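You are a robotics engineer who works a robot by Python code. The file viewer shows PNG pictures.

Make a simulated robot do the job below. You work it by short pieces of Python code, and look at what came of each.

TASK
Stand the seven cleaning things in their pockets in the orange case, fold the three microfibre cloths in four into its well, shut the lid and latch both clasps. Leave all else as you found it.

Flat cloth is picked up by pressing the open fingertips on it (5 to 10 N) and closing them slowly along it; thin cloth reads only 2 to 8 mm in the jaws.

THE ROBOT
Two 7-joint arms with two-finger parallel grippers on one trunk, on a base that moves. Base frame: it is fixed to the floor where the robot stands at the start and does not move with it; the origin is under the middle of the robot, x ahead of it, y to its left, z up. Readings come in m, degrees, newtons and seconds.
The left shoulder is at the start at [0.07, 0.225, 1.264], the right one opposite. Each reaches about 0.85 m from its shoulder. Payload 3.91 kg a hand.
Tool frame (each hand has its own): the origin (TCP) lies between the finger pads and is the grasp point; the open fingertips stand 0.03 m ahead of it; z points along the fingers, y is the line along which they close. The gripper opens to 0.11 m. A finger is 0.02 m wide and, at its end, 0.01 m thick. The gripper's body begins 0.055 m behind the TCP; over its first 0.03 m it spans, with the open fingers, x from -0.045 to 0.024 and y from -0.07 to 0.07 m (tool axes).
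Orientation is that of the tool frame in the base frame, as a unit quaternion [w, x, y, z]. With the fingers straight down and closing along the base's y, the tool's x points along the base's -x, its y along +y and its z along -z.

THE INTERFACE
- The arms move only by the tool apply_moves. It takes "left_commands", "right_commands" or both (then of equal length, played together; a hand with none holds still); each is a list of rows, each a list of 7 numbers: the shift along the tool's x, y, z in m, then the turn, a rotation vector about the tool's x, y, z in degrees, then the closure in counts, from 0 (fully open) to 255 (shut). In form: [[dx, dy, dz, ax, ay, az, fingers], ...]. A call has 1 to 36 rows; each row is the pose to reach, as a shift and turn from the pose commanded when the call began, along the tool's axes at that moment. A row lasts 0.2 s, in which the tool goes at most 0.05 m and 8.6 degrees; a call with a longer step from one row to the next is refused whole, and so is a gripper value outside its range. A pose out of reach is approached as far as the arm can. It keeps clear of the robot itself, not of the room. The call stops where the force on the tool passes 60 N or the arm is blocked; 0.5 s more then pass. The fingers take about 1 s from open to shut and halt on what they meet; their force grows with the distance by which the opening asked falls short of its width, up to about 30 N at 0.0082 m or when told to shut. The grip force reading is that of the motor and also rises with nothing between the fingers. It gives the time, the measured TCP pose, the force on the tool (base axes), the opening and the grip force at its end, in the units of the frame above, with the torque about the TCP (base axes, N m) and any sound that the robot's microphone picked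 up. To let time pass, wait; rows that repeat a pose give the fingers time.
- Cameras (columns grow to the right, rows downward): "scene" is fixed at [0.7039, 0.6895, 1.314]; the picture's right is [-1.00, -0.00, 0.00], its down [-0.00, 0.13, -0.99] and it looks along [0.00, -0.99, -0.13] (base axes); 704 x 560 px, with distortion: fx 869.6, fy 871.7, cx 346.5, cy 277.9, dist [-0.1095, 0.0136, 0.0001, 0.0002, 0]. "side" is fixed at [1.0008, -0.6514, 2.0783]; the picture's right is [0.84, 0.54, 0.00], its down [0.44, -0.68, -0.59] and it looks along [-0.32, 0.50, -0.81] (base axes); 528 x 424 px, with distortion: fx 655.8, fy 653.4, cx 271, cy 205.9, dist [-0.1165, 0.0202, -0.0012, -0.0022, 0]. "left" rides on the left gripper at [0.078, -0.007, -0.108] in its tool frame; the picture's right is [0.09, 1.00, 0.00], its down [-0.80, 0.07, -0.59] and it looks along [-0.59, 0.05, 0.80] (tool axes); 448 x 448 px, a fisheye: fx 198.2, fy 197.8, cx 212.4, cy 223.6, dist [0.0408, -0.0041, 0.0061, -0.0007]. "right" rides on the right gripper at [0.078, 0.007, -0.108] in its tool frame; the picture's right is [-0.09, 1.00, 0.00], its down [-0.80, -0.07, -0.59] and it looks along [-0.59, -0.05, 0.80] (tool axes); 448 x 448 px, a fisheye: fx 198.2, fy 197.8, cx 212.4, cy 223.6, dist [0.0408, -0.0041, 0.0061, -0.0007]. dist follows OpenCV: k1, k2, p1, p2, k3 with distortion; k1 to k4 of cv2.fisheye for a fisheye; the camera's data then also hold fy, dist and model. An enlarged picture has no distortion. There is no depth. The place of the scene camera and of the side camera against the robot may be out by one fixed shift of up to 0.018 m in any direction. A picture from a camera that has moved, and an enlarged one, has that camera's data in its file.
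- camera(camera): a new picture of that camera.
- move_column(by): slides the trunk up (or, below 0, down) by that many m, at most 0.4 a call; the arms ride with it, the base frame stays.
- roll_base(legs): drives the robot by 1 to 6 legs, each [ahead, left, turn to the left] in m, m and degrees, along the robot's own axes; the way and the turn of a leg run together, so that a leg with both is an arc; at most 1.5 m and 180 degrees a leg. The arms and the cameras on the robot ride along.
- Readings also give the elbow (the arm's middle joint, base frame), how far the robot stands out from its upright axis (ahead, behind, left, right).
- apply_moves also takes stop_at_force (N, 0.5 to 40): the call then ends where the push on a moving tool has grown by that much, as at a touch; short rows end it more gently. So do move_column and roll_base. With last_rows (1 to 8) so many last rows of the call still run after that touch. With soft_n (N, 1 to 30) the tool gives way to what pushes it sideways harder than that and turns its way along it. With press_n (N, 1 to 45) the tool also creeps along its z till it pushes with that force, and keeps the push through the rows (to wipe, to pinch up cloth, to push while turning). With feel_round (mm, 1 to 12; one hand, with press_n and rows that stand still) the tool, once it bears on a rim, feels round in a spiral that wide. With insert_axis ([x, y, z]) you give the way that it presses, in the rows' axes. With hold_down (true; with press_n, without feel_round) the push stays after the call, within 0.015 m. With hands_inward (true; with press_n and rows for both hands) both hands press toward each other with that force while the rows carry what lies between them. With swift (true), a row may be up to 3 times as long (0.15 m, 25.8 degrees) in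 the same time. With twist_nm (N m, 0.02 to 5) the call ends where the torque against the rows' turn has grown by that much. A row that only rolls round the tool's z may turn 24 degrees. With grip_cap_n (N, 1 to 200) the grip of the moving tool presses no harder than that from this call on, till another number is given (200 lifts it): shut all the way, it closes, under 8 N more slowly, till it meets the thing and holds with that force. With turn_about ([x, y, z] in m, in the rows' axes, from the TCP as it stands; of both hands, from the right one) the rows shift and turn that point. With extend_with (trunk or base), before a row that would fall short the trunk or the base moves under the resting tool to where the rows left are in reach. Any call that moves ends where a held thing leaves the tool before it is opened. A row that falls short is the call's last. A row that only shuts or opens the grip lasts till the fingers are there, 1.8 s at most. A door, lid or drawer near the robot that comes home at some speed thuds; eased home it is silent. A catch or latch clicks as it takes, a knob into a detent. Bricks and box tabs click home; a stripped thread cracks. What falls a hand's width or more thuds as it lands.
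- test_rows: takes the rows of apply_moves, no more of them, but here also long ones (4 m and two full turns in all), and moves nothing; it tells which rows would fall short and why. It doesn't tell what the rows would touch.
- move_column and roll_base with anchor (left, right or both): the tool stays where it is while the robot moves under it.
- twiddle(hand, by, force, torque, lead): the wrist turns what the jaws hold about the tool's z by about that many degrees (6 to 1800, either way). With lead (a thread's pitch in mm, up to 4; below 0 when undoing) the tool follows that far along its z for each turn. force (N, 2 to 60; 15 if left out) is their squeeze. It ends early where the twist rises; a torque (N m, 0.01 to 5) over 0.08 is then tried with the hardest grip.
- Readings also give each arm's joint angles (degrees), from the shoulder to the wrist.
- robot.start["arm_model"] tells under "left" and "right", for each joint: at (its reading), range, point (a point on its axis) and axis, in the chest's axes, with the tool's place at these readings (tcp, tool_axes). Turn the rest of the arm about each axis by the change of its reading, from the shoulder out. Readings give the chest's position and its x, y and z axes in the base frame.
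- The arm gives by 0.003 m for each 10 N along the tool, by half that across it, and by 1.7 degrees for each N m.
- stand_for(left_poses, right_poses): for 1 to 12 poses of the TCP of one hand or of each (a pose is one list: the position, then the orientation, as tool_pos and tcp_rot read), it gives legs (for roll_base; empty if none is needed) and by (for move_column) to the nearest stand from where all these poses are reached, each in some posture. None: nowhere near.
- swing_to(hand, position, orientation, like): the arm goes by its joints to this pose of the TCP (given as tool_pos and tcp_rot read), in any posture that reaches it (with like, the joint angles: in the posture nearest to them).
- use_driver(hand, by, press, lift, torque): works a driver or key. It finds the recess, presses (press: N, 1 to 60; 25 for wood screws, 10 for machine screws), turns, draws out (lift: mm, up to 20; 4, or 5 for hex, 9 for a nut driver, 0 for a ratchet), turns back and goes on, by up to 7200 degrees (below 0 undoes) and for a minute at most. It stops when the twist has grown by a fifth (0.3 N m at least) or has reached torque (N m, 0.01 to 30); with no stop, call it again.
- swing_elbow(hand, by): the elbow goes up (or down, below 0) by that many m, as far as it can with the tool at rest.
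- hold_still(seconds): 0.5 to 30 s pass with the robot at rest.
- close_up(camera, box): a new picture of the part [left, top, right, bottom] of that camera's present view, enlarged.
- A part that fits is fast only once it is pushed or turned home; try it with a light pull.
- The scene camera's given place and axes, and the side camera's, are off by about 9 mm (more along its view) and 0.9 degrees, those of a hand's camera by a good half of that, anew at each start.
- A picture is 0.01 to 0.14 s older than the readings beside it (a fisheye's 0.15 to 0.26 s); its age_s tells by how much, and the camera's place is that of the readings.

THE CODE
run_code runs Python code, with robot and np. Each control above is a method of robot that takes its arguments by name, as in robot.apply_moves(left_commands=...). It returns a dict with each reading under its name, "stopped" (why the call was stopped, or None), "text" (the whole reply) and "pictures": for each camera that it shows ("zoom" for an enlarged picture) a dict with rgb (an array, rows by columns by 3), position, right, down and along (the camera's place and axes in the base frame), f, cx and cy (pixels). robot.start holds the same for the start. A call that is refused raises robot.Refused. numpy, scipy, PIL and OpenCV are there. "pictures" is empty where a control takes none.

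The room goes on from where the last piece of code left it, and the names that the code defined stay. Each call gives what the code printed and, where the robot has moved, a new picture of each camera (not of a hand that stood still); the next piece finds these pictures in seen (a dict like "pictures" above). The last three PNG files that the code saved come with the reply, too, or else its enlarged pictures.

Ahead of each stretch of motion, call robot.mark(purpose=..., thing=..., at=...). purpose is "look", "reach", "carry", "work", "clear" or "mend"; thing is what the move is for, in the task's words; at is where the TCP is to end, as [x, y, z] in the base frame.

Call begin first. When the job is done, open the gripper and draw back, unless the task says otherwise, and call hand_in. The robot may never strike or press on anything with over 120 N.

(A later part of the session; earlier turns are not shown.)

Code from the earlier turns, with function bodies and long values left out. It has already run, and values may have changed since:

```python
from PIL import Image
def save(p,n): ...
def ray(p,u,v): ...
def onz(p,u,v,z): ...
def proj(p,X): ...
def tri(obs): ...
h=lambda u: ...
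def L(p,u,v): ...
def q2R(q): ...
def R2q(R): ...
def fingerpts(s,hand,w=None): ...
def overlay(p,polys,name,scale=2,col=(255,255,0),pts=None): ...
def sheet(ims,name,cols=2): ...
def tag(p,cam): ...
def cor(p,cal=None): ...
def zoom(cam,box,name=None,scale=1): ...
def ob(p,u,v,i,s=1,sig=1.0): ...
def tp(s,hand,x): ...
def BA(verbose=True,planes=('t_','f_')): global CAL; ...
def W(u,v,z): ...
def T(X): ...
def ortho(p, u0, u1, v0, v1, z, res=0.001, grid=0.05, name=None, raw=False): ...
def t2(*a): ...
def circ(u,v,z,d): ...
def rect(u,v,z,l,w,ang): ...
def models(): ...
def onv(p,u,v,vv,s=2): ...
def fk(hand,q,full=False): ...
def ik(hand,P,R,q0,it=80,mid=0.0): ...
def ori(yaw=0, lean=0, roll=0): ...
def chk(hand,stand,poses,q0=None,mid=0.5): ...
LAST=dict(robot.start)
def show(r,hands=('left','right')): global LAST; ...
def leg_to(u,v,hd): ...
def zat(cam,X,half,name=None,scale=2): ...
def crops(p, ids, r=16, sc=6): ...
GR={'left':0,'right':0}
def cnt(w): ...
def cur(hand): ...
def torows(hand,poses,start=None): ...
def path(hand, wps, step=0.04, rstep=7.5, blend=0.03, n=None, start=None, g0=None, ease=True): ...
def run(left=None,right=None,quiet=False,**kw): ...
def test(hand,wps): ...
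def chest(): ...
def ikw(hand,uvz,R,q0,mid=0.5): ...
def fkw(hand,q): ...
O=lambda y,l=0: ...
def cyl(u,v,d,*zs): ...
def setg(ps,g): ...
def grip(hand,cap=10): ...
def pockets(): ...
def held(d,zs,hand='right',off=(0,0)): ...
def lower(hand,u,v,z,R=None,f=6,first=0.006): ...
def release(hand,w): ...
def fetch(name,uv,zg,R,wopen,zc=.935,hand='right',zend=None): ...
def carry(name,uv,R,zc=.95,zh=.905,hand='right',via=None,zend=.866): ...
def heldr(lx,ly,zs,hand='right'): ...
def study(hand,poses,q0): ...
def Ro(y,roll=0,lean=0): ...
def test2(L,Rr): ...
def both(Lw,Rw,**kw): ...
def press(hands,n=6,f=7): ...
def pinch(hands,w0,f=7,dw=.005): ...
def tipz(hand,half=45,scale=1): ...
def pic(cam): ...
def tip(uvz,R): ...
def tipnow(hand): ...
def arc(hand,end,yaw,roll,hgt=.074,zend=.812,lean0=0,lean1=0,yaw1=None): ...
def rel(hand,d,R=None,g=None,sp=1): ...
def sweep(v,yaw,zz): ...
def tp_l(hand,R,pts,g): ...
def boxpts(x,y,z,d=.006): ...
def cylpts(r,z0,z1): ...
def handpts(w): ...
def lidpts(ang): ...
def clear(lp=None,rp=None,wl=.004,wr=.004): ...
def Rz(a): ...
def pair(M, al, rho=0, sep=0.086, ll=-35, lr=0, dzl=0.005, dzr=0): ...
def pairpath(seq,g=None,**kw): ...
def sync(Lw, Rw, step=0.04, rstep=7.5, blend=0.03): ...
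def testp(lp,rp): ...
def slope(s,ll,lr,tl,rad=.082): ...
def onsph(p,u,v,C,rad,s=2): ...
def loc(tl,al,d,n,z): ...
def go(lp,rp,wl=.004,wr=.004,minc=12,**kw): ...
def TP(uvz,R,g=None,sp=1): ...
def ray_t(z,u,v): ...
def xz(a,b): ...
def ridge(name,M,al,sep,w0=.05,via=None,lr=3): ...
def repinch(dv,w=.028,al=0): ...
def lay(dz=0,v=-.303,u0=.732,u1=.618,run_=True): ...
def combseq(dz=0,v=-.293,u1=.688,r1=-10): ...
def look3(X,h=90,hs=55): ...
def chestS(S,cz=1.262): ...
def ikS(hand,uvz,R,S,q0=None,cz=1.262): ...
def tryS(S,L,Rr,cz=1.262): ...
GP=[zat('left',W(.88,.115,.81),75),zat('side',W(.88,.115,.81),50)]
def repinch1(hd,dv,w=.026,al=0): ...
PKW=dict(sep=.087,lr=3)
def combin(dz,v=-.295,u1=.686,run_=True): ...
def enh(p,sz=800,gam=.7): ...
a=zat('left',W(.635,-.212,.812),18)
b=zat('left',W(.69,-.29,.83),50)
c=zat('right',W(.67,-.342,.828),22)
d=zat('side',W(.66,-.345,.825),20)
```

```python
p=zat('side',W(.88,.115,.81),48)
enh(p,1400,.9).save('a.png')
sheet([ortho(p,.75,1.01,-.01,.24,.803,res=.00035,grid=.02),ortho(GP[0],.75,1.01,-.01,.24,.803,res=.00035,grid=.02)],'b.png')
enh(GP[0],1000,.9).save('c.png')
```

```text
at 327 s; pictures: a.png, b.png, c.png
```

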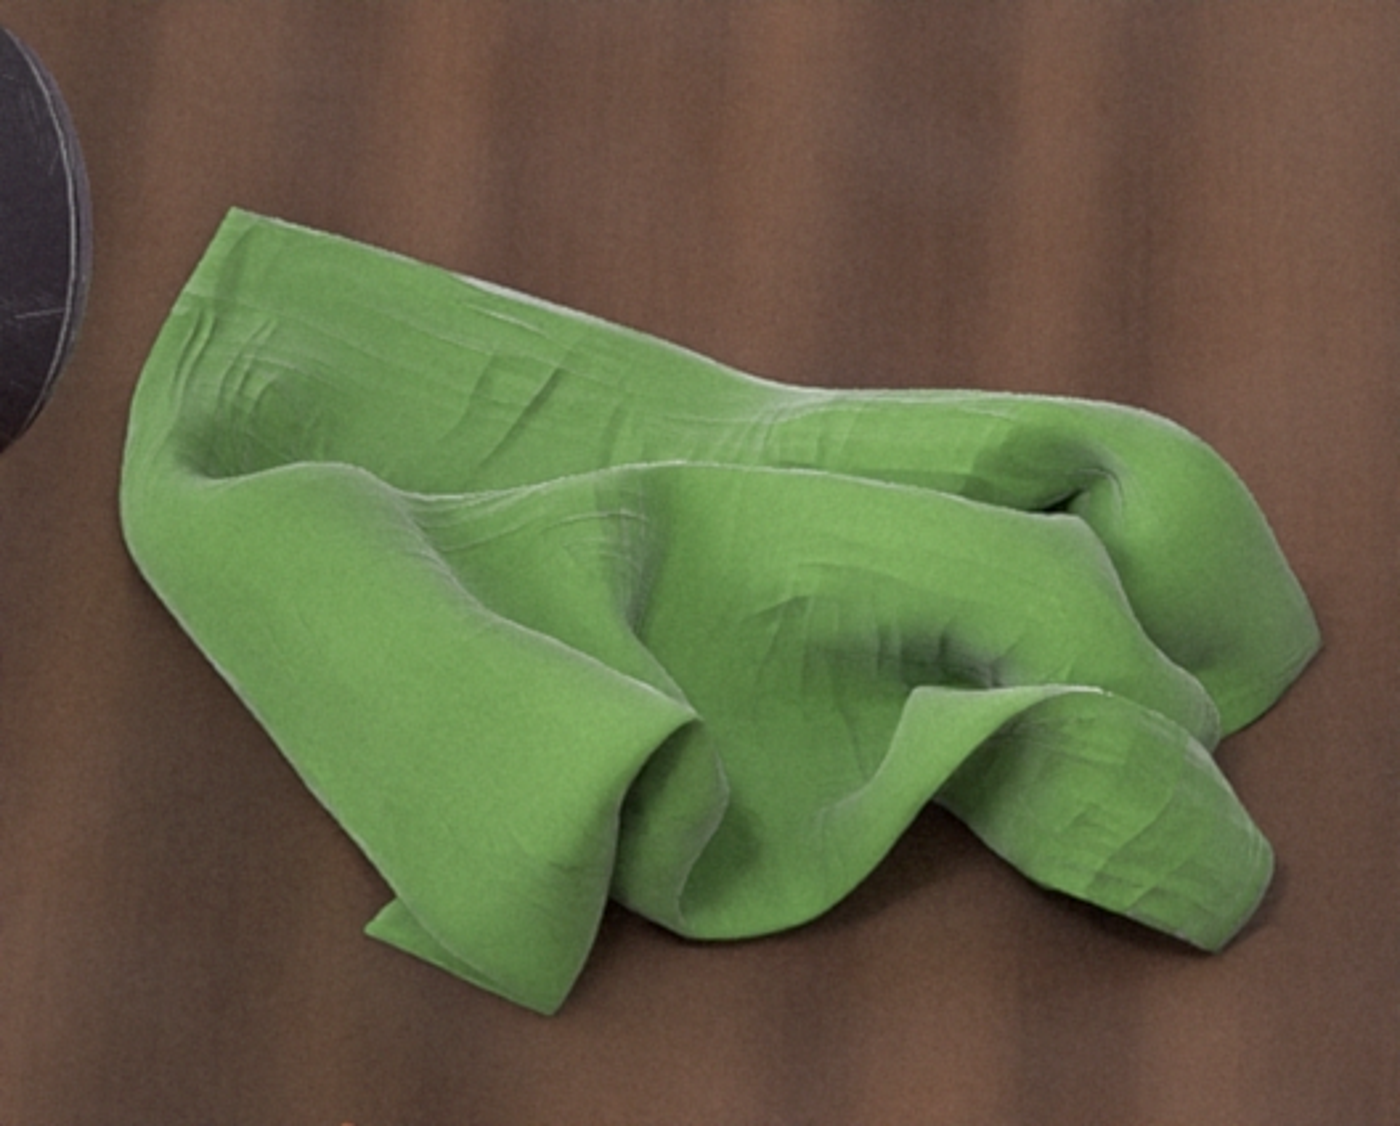

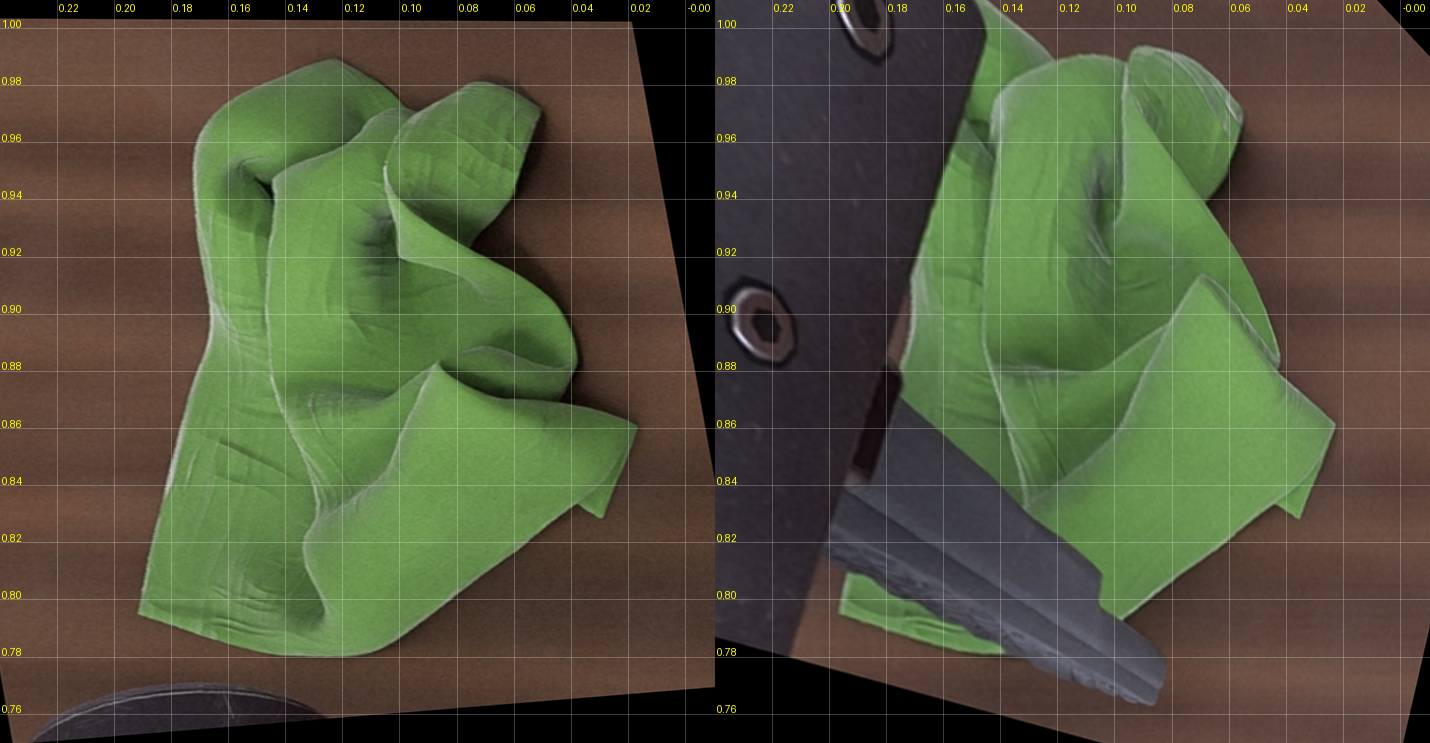

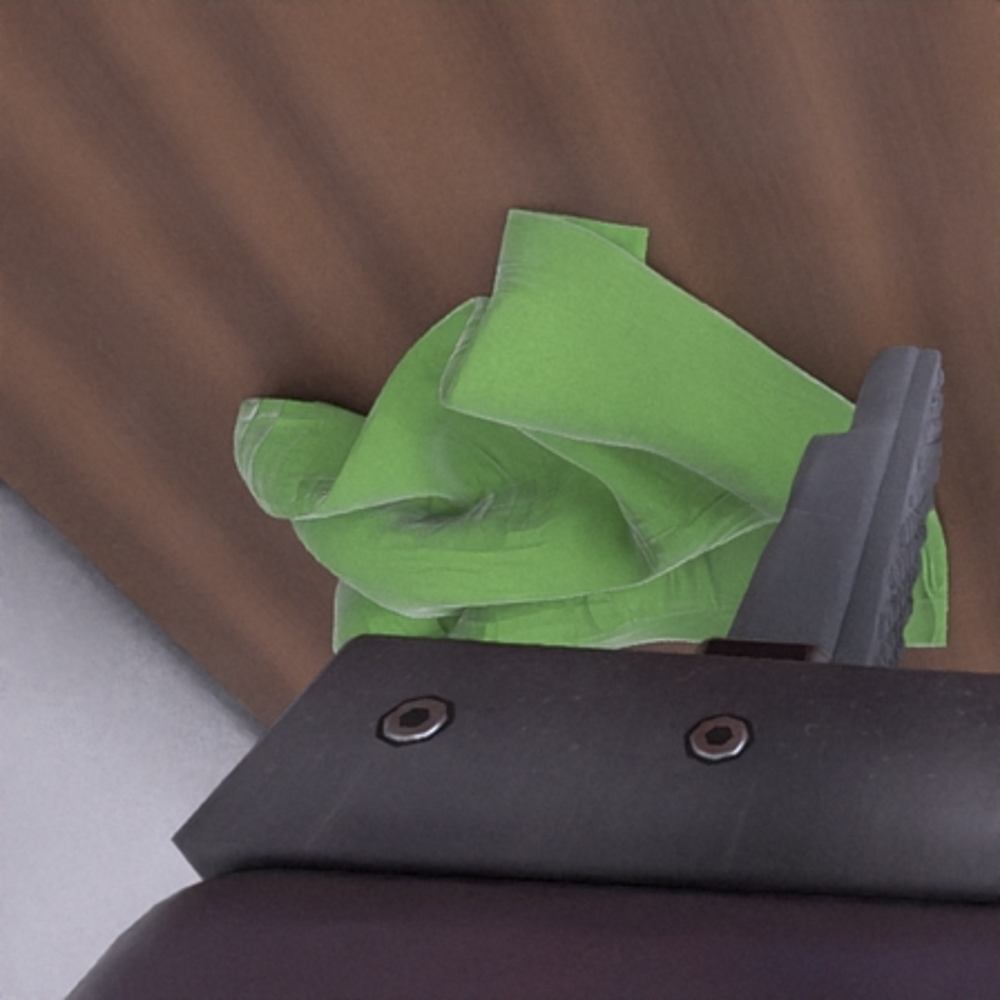

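```python
robot.mark(purpose='clear',thing='pink microfibre cloth',at=W(.66,-.14,.95).tolist())
def leave(dz,Lend,Rend,g2):
    g=cnt(.026)
    r=robot.apply_moves(left_commands=[[0,0,0,0,0,0,g]],right_commands=[[0,0,0,0,0,0,g]]);GR['left']=GR['right']=g;show(r,[])
    a1,b1=pair((.692,-.293,.852+dz),-90,3,**PKW);a2,b2=pair((.68,-.283,.90+dz*.5),-90,3,**PKW)
    Lw=[(a1[0],a1[1],g,.5),(a2[0]+[0,.02,0],a2[1],g),(*Lend,g2)]
    Rw=[(b1[0],b1[1],g,.5),(b2[0],b2[1],g),(*Rend,g2)]
    lp,rp=sync(Lw,Rw,blend=.02);go(lp,rp,.026,.026,minc=11)
leave(.012,((.68,.08,.95),ori(110,-12)),((.66,-.13,.95),ori(55,8)),cnt(.032))
p=zat('side',W(.66,-.29,.82),55,'a.png',2)
enh(zat('right',W(.65,-.25,.82),80),900).save('b.png')
```

```text
{'clock': 332.2, "left joints allow a turn about the tool's z of": [80.0, -310.0], "right joints allow a turn about the tool's z of": [110.0, -250.0]} chest z 1.2623
rows 11 clear [19 39 28]
l uvz [0.6799 0.079  0.9505] z-ax [ 0.071 -0.2   -0.977] y-ang -160.1 F [-2.2  0.  -2.5] w 0.0322 g 0.0 q [  87   73  -97  115  -71    1 -120] el [0.43 0.3  1.26]
r uvz [ 0.6602 -0.1302  0.9505] z-ax [ 0.078  0.115 -0.99 ] y-ang 145.1 F [ 0.2 -0.7  0.8] w 0.0317 g 0.1 q [  95    6 -105   99  -69   -2  128] el [ 0.63 -0.44  1.29]
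{'clock': 335.7, "left joints allow a turn about the tool's z of": [50.0, -290.0], "right joints allow a turn about the tool's z of": [50.0, -250.0]} chest z 1.2629
at 336 s; pictures: scene, right, left, side, a.png, b.png
```

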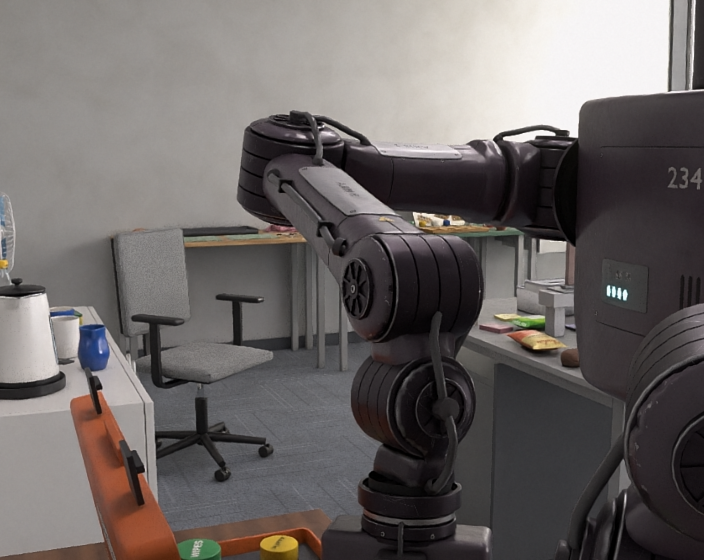

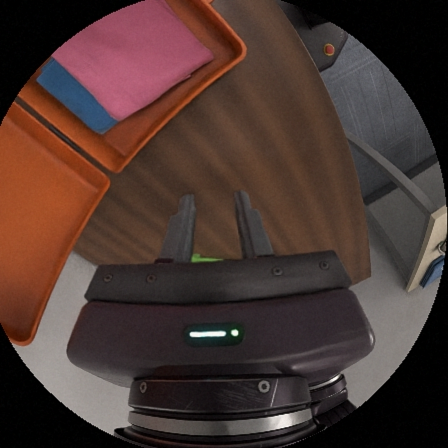

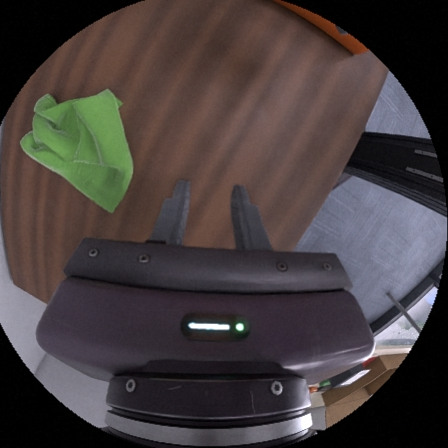

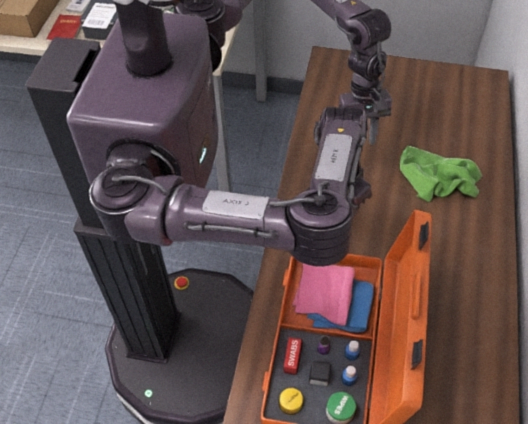

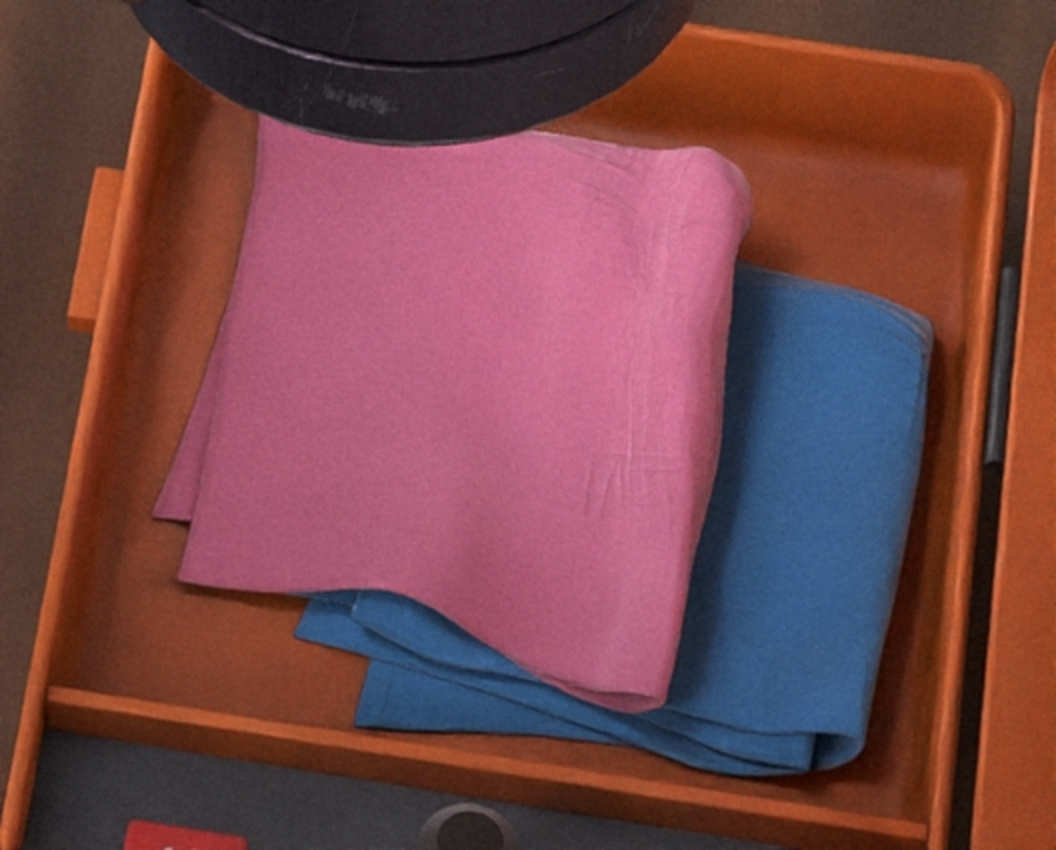

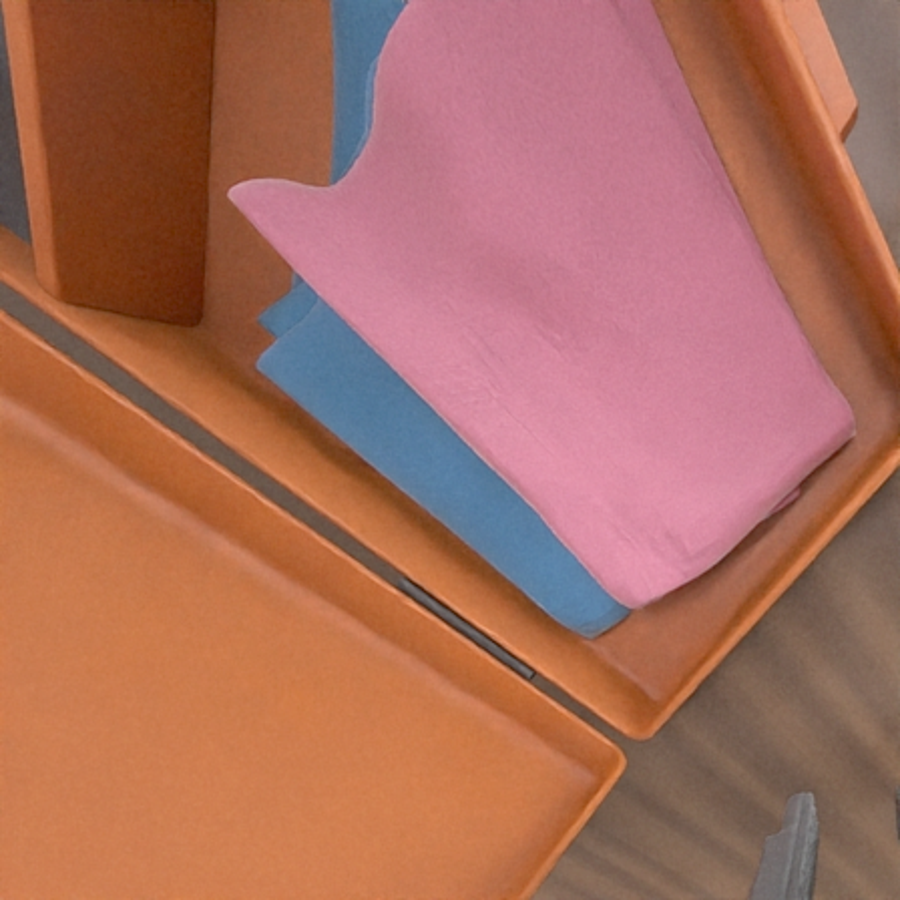

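```python
pr=zat('right',W(.65,-.25,.82),80);k=900/448
print('fold right',t2((p,665,700,2),(pr,232,192,k)))
print('fold left',t2((p,745,200,2),(pr,635,605,k)))
print('lower left corner',T(onz(cor(pr),800/k,495/k,.809)),'top left',T(onz(cor(pr),853/k,430/k,.815)))
enh(zat('right',W(.65,-.215,.82),40),900).save('b.png')
enh(zat('side',W(.665,-.335,.82),22),1000).save('a.png')
enh(zat('left',W(.88,.115,.81),70),1000,.9).save('c.png')
```

```text
fold right (array([ 0.699 , -0.3609,  0.8347]), 0.8)
fold left (array([ 0.7028, -0.2343,  0.84  ]), 0.4)
lower left corner [ 0.622  -0.2131  0.809 ] top left [ 0.5911 -0.2133  0.815 ]
at 336 s; pictures: b.png, a.png, c.png
```

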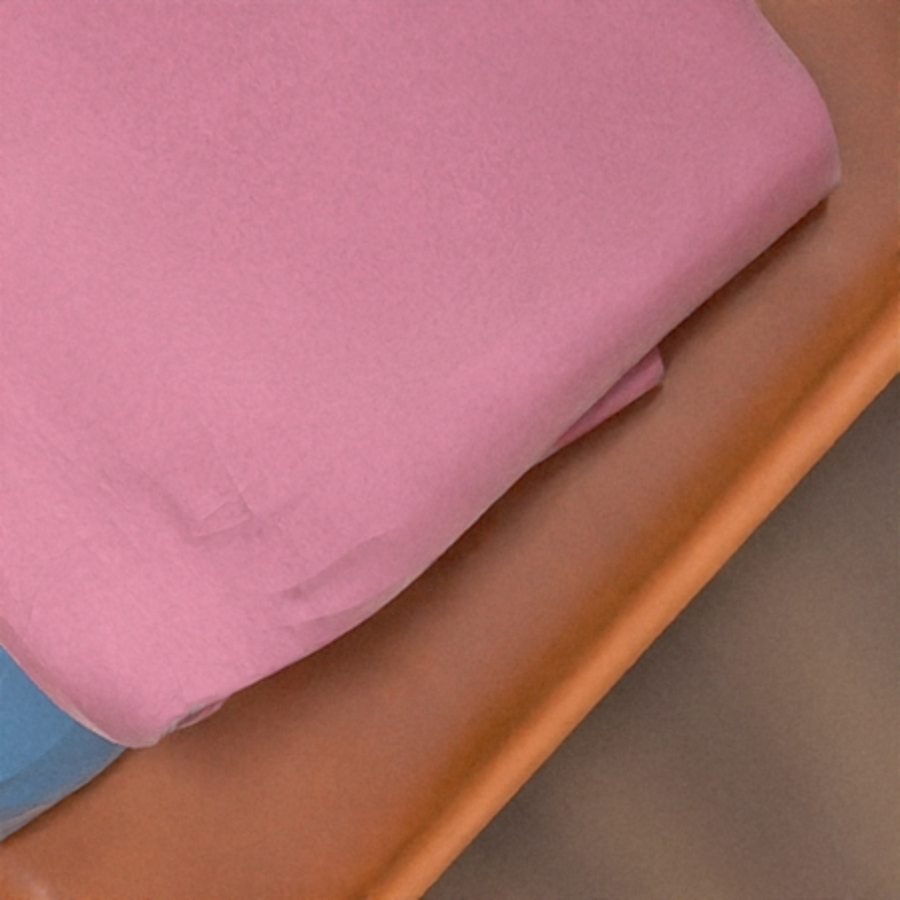

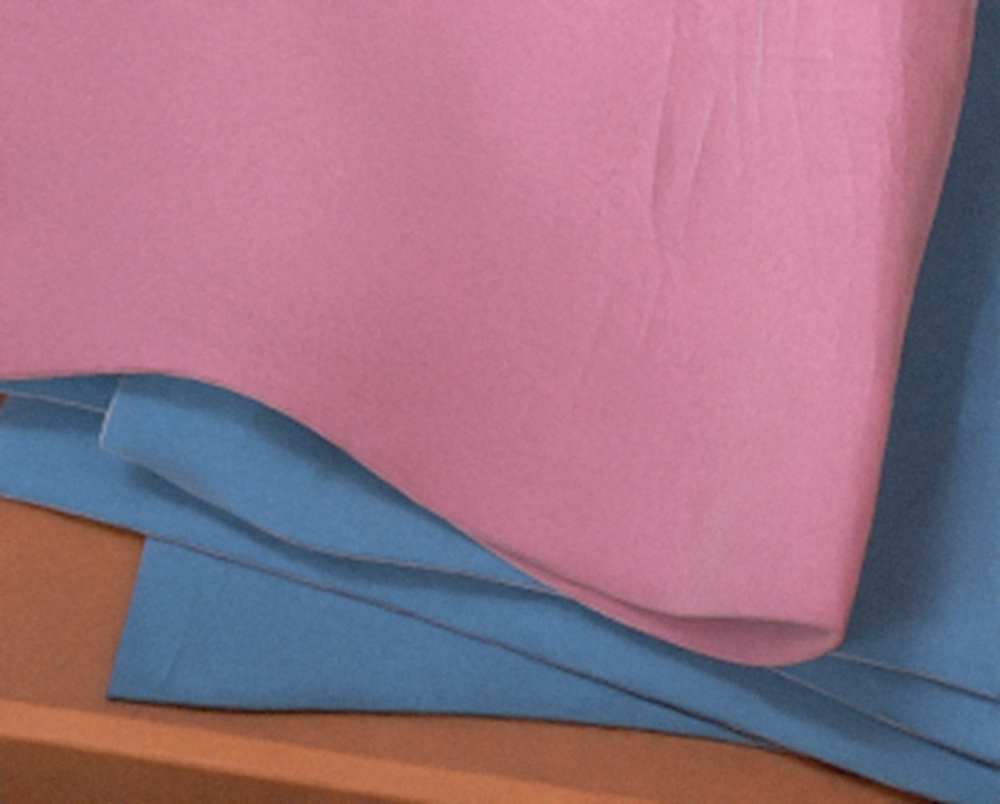

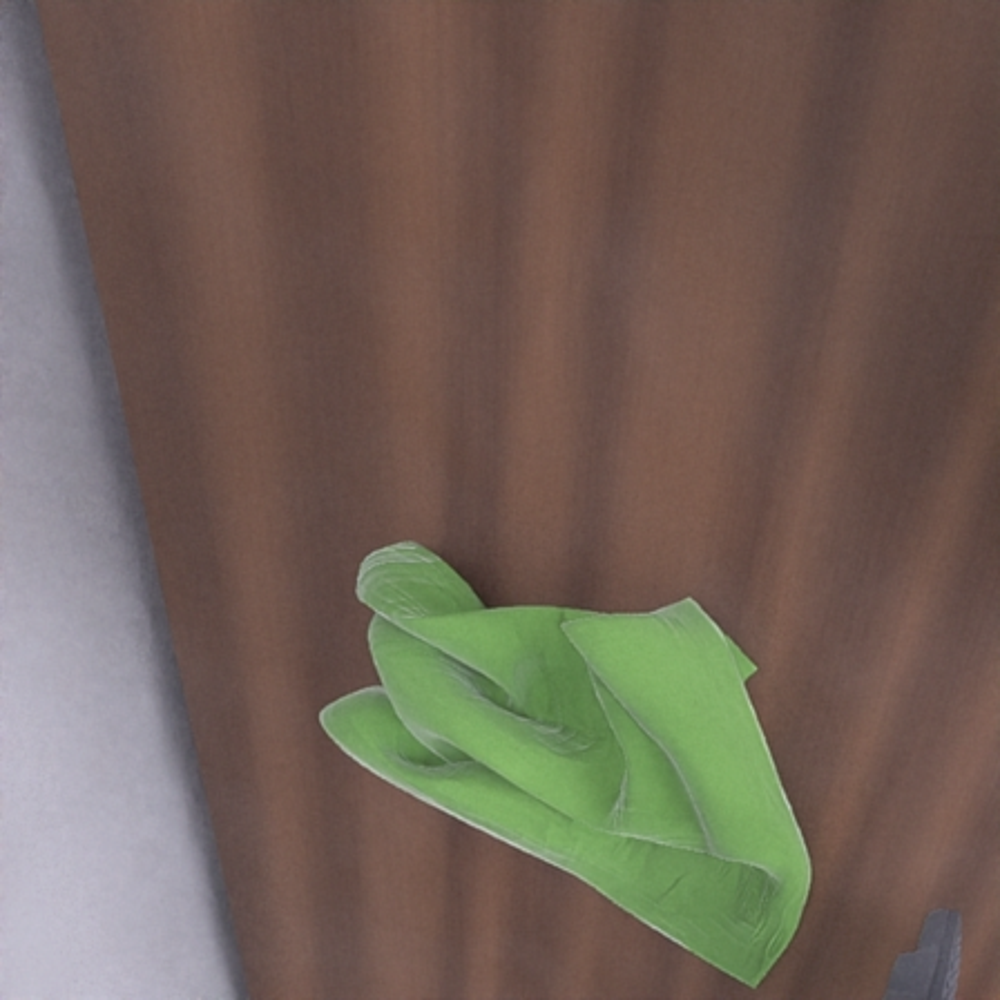

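```python
robot.mark(purpose='reach',thing='green microfibre cloth',at=W(.80,.165,.832).tolist())
leg=leg_to(.258,.07,8);print(leg)
r=robot.roll_base(legs=[leg]);show(r)
x,y,hd=LAST['robot x, y, heading'];S=(*T([x,y,0])[:2],hd-22);print(S)
sheet([ortho(pic(c_),.75,1.01,-.01,.24,.802,res=.0005,grid=.02) for c_ in('left','right','side')],'a.png',3)
for yw,ln in[(40,10),(40,15),(35,15),(45,20)]:
    R=ori(yw,ln);tryS(S,[],[(tip((.81,.172,.803),R),R),(tip((.63,.17,.83),R),R)])
```

```text
[0.01858444157127101, 0.2724366518696679, 7.699999999999998]
l uvz [0.6385 0.4017 0.95  ] z-ax [ 0.096 -0.187 -0.978] y-ang -152.6 F [-1.7 -0.6 -1.8] w 0.0322 g 0.0 q [  87   73  -97  115  -71    1 -119] el [0.36 0.59 1.26]
r uvz [0.646  0.1916 0.9502] z-ax [ 0.063  0.121 -0.991] y-ang 152.7 F [-0.2 -0.3 -0.5] w 0.0317 g 0.0 q [  95    6 -105   99  -69   -2  128] el [ 0.66 -0.12  1.29]
{'clock': 338.4} chest z 1.2629
(np.float64(0.258382527854207), np.float64(0.0655837578953046), 7.699999999999999)
  r [0.806 0.169 0.833] [ 69   3 -88  53 -67 -20 103] e 0.0 el [ 0.63 -0.11  1.16]
  r [0.626 0.167 0.86 ] [  74    9 -101   97  -72  -25  143] e 0.0 el [ 0.64 -0.14  1.18]
  r [0.804 0.167 0.832] [ 65   8 -84  61 -64 -26 101] e 0.0 el [ 0.63 -0.13  1.14]
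  r [0.624 0.165 0.859] [ 68  13 -96 100 -72 -35 140] e 0.0 el [ 0.64 -0.16  1.15]
  r [0.804 0.168 0.832] [ 63   7 -82  61 -64 -30 105] e 0.0 el [ 0.63 -0.13  1.13]
  r [0.624 0.166 0.859] [ 68  12 -96 100 -74 -35 146] e 0.0 el [ 0.64 -0.15  1.15]
  r [0.803 0.165 0.831] [ 62  13 -82  68 -58 -29  93] e 0.0 el [ 0.62 -0.16  1.13]
  r [0.623 0.163 0.858] [ 59  18 -89 104 -70 -44 127] e 0.0 el [ 0.62 -0.19  1.11]
at 338 s; pictures: scene, right, left, side, a.png
```

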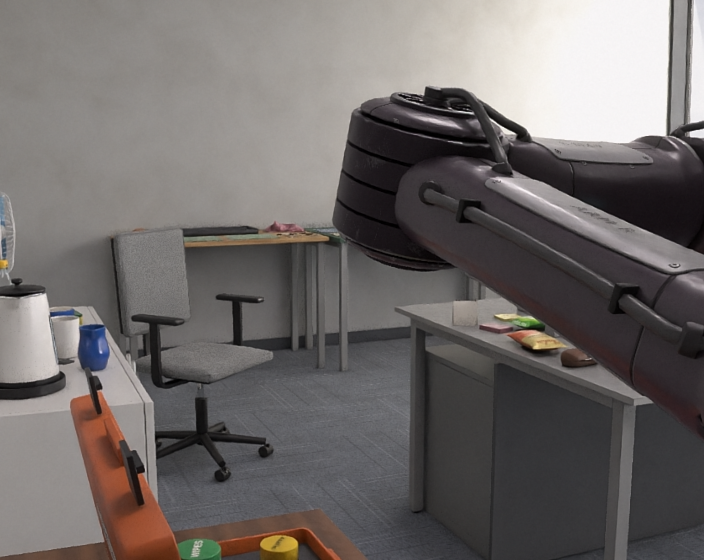

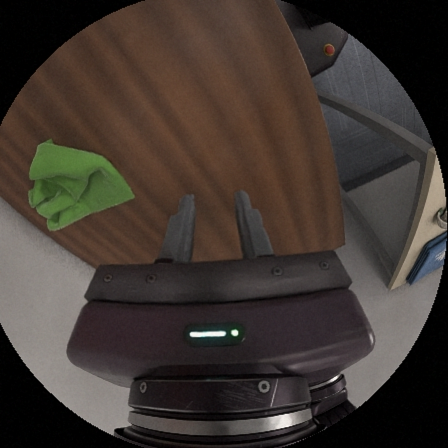

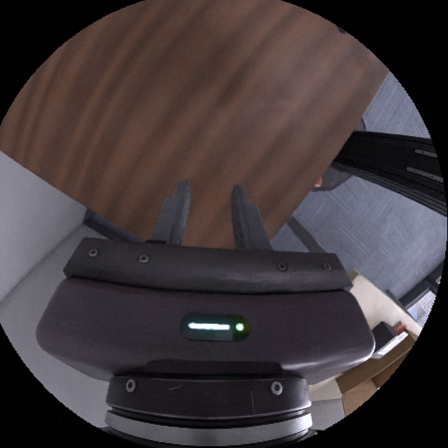

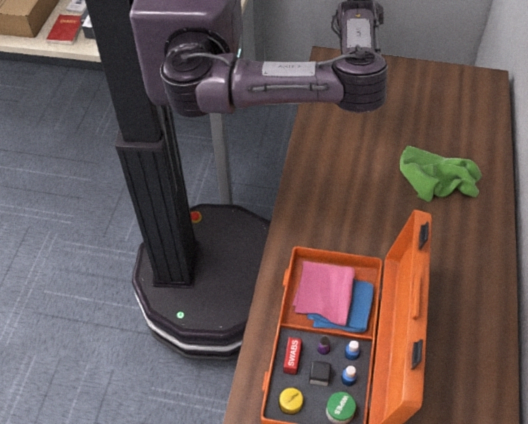

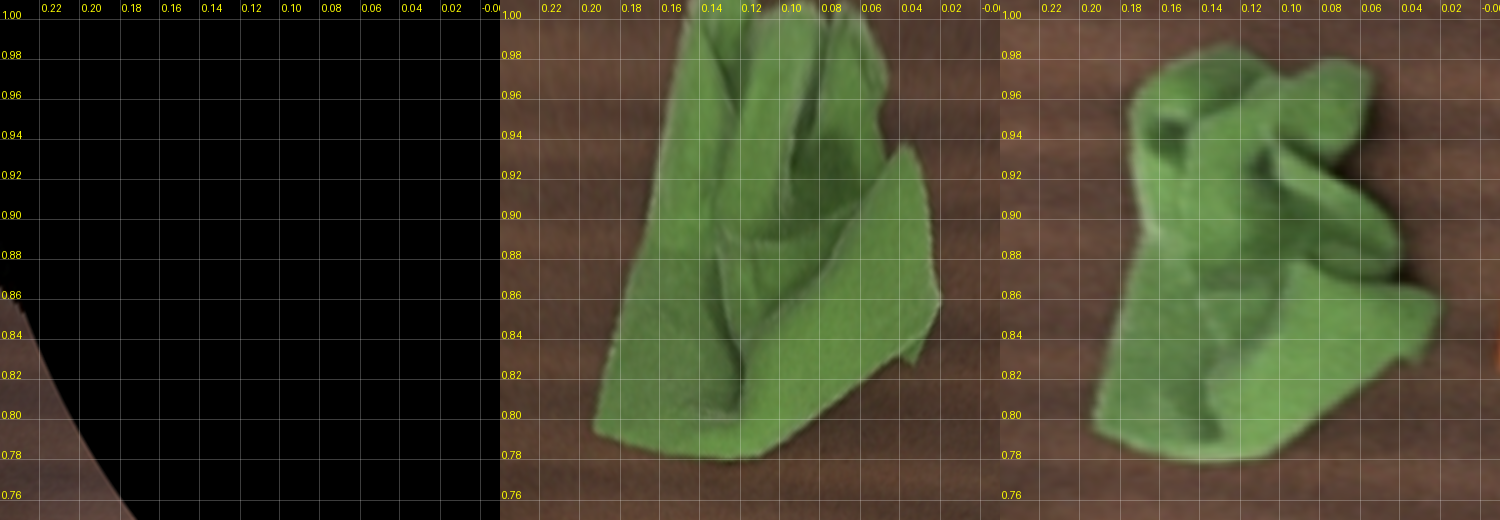

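```python
R=ori(33,4);t=np.array([.8105,.1697,.803]);w0=.030;g=cnt(w0)
robot.mark(purpose='reach',thing='green microfibre cloth',at=W(*tip(t,R)).tolist())
rp=path('right',[TP(t+[-.012,.003,.04],R,g),TP(t+[0,0,.002],R,None,.4)])
go(None,rp,w0,w0)
z0=tipz('right',45)
press(['right'],4,7)
robot.mark(purpose='work',thing='green microfibre cloth',at=LAST['right_tool_pos'])
pinch(['right'],w0,7,.009);print(tipnow('right'))
sheet([z0,tipz('right',45)],'a.png');zat('side',W(.86,.12,.81),55,'b.png');
```

```text
rows 8 clear [284]
r uvz [0.8095 0.1692 0.8343] z-ax [ 0.057  0.038 -0.998] y-ang 122.9 F [ 0.4 -1.4 -0.5] w 0.0317 g 0.0 q [  81   -6 -114   48  -63    6  123] el [ 0.64 -0.06  1.21]
{'clock': 340.4, "right joints allow a turn about the tool's z of": [130.0, -320.0]} chest z 1.2642
r uvz [0.8096 0.1693 0.8318] z-ax [ 0.054  0.039 -0.998] y-ang 123.0 F [-0.8 -2.3  7.3] w 0.0297 g 0.0 q [  80   -6 -114   47  -63    6  122] el [ 0.64 -0.06  1.21]
{'clock': 341.8, "right joints allow a turn about the tool's z of": [130.0, -320.0]} chest z 1.2642
r uvz [0.8098 0.1696 0.8318] z-ax [ 0.056  0.042 -0.998] y-ang 123.2 F [ 0.  -0.8  6.9] w 0.0025 g 9.7 q [  80   -6 -114   47  -63    6  122] el [ 0.64 -0.06  1.21]
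{'clock': 348.2, "right joints allow a turn about the tool's z of": [130.0, -320.0]} chest z 1.2642
[0.8115 0.1708 0.8019]
at 348 s; pictures: scene, right, side, a.png, b.png
```

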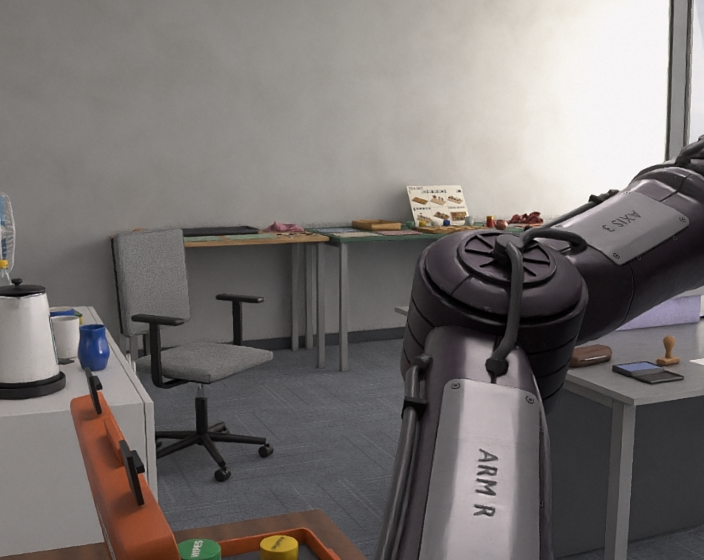

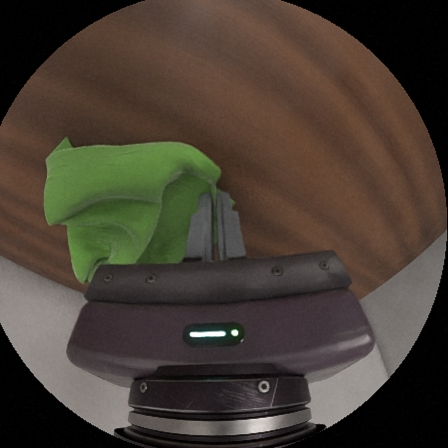

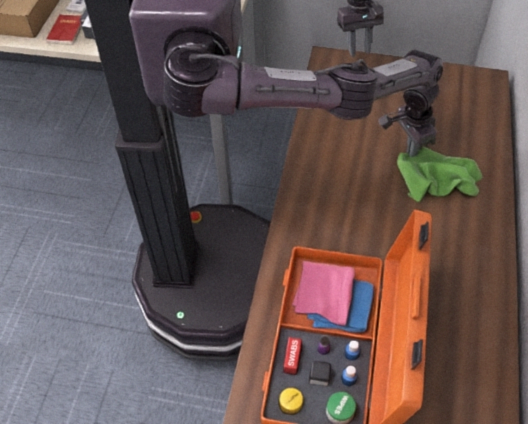

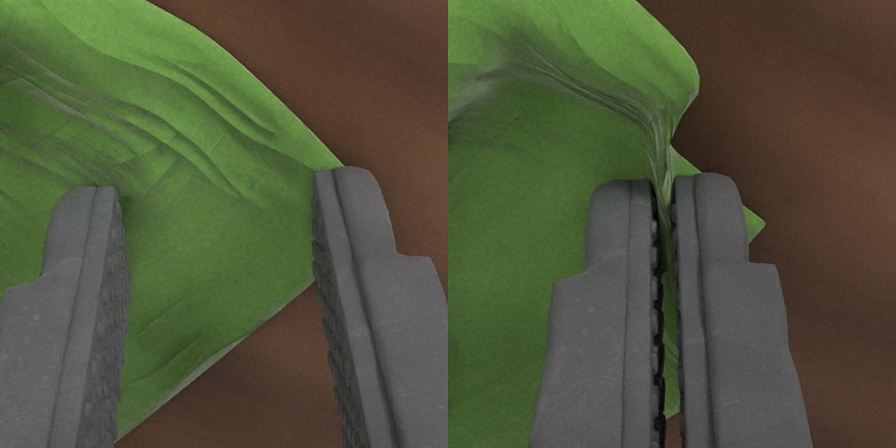

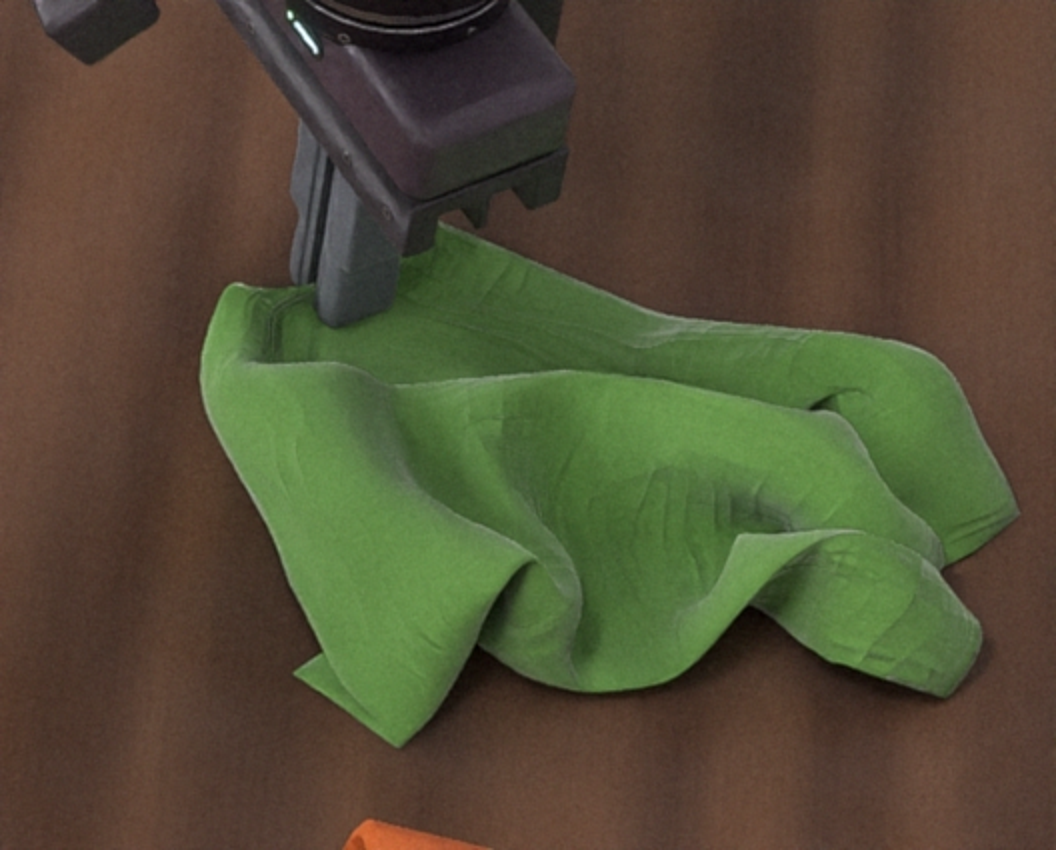

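```python
robot.mark(purpose='work',thing='green microfibre cloth',at=W(.64,.125,.855).tolist())
R1=ori(42,6)
Rw=[TP((.80,.17,.82),ori(33,4),None,.5),TP((.64,.125,.825),R1,None,.55)]
Lw=[((.65,.395,.95),None,None),((.775,.27,.92),ori(140,-10),None)]
lp,rp=sync(Lw,Rw,blend=.015);go(lp,rp,.032,.004,minc=30)
p=zat('side',W(.73,.12,.81),60,'b.png');pl=zat('left',W(.78,.15,.81),90);enh(pl,900,.9).save('c.png')
sheet([ortho(p,.60,.90,0,.28,.802,res=.0004,grid=.02),ortho(pic('left'),.60,.90,0,.28,.802,res=.0004,grid=.02)],'a.png')
```

```text
rows 10 clear [388 237  62]
l uvz [0.7751 0.27   0.9196] z-ax [ 0.129 -0.11  -0.985] y-ang -129.7 F [-2.1 -0.6 -3.1] w 0.0322 g 0.0 q [ 83  36 -95  87 -71  -6 -87] el [0.53 0.49 1.23]
r uvz [0.6369 0.1226 0.8517] z-ax [ 0.075  0.068 -0.995] y-ang 131.8 F [ 0.9  0.3 -0.4] w 0.0025 g 9.9 q [  83   13 -111  101  -65  -16  142] el [ 0.65 -0.16  1.22]
{'clock': 350.7, "left joints allow a turn about the tool's z of": [110.0, -260.0], "right joints allow a turn about the tool's z of": [40.0, -340.0]} chest z 1.2634
at 351 s; pictures: scene, right, left, side, b.png, c.png, a.png
```

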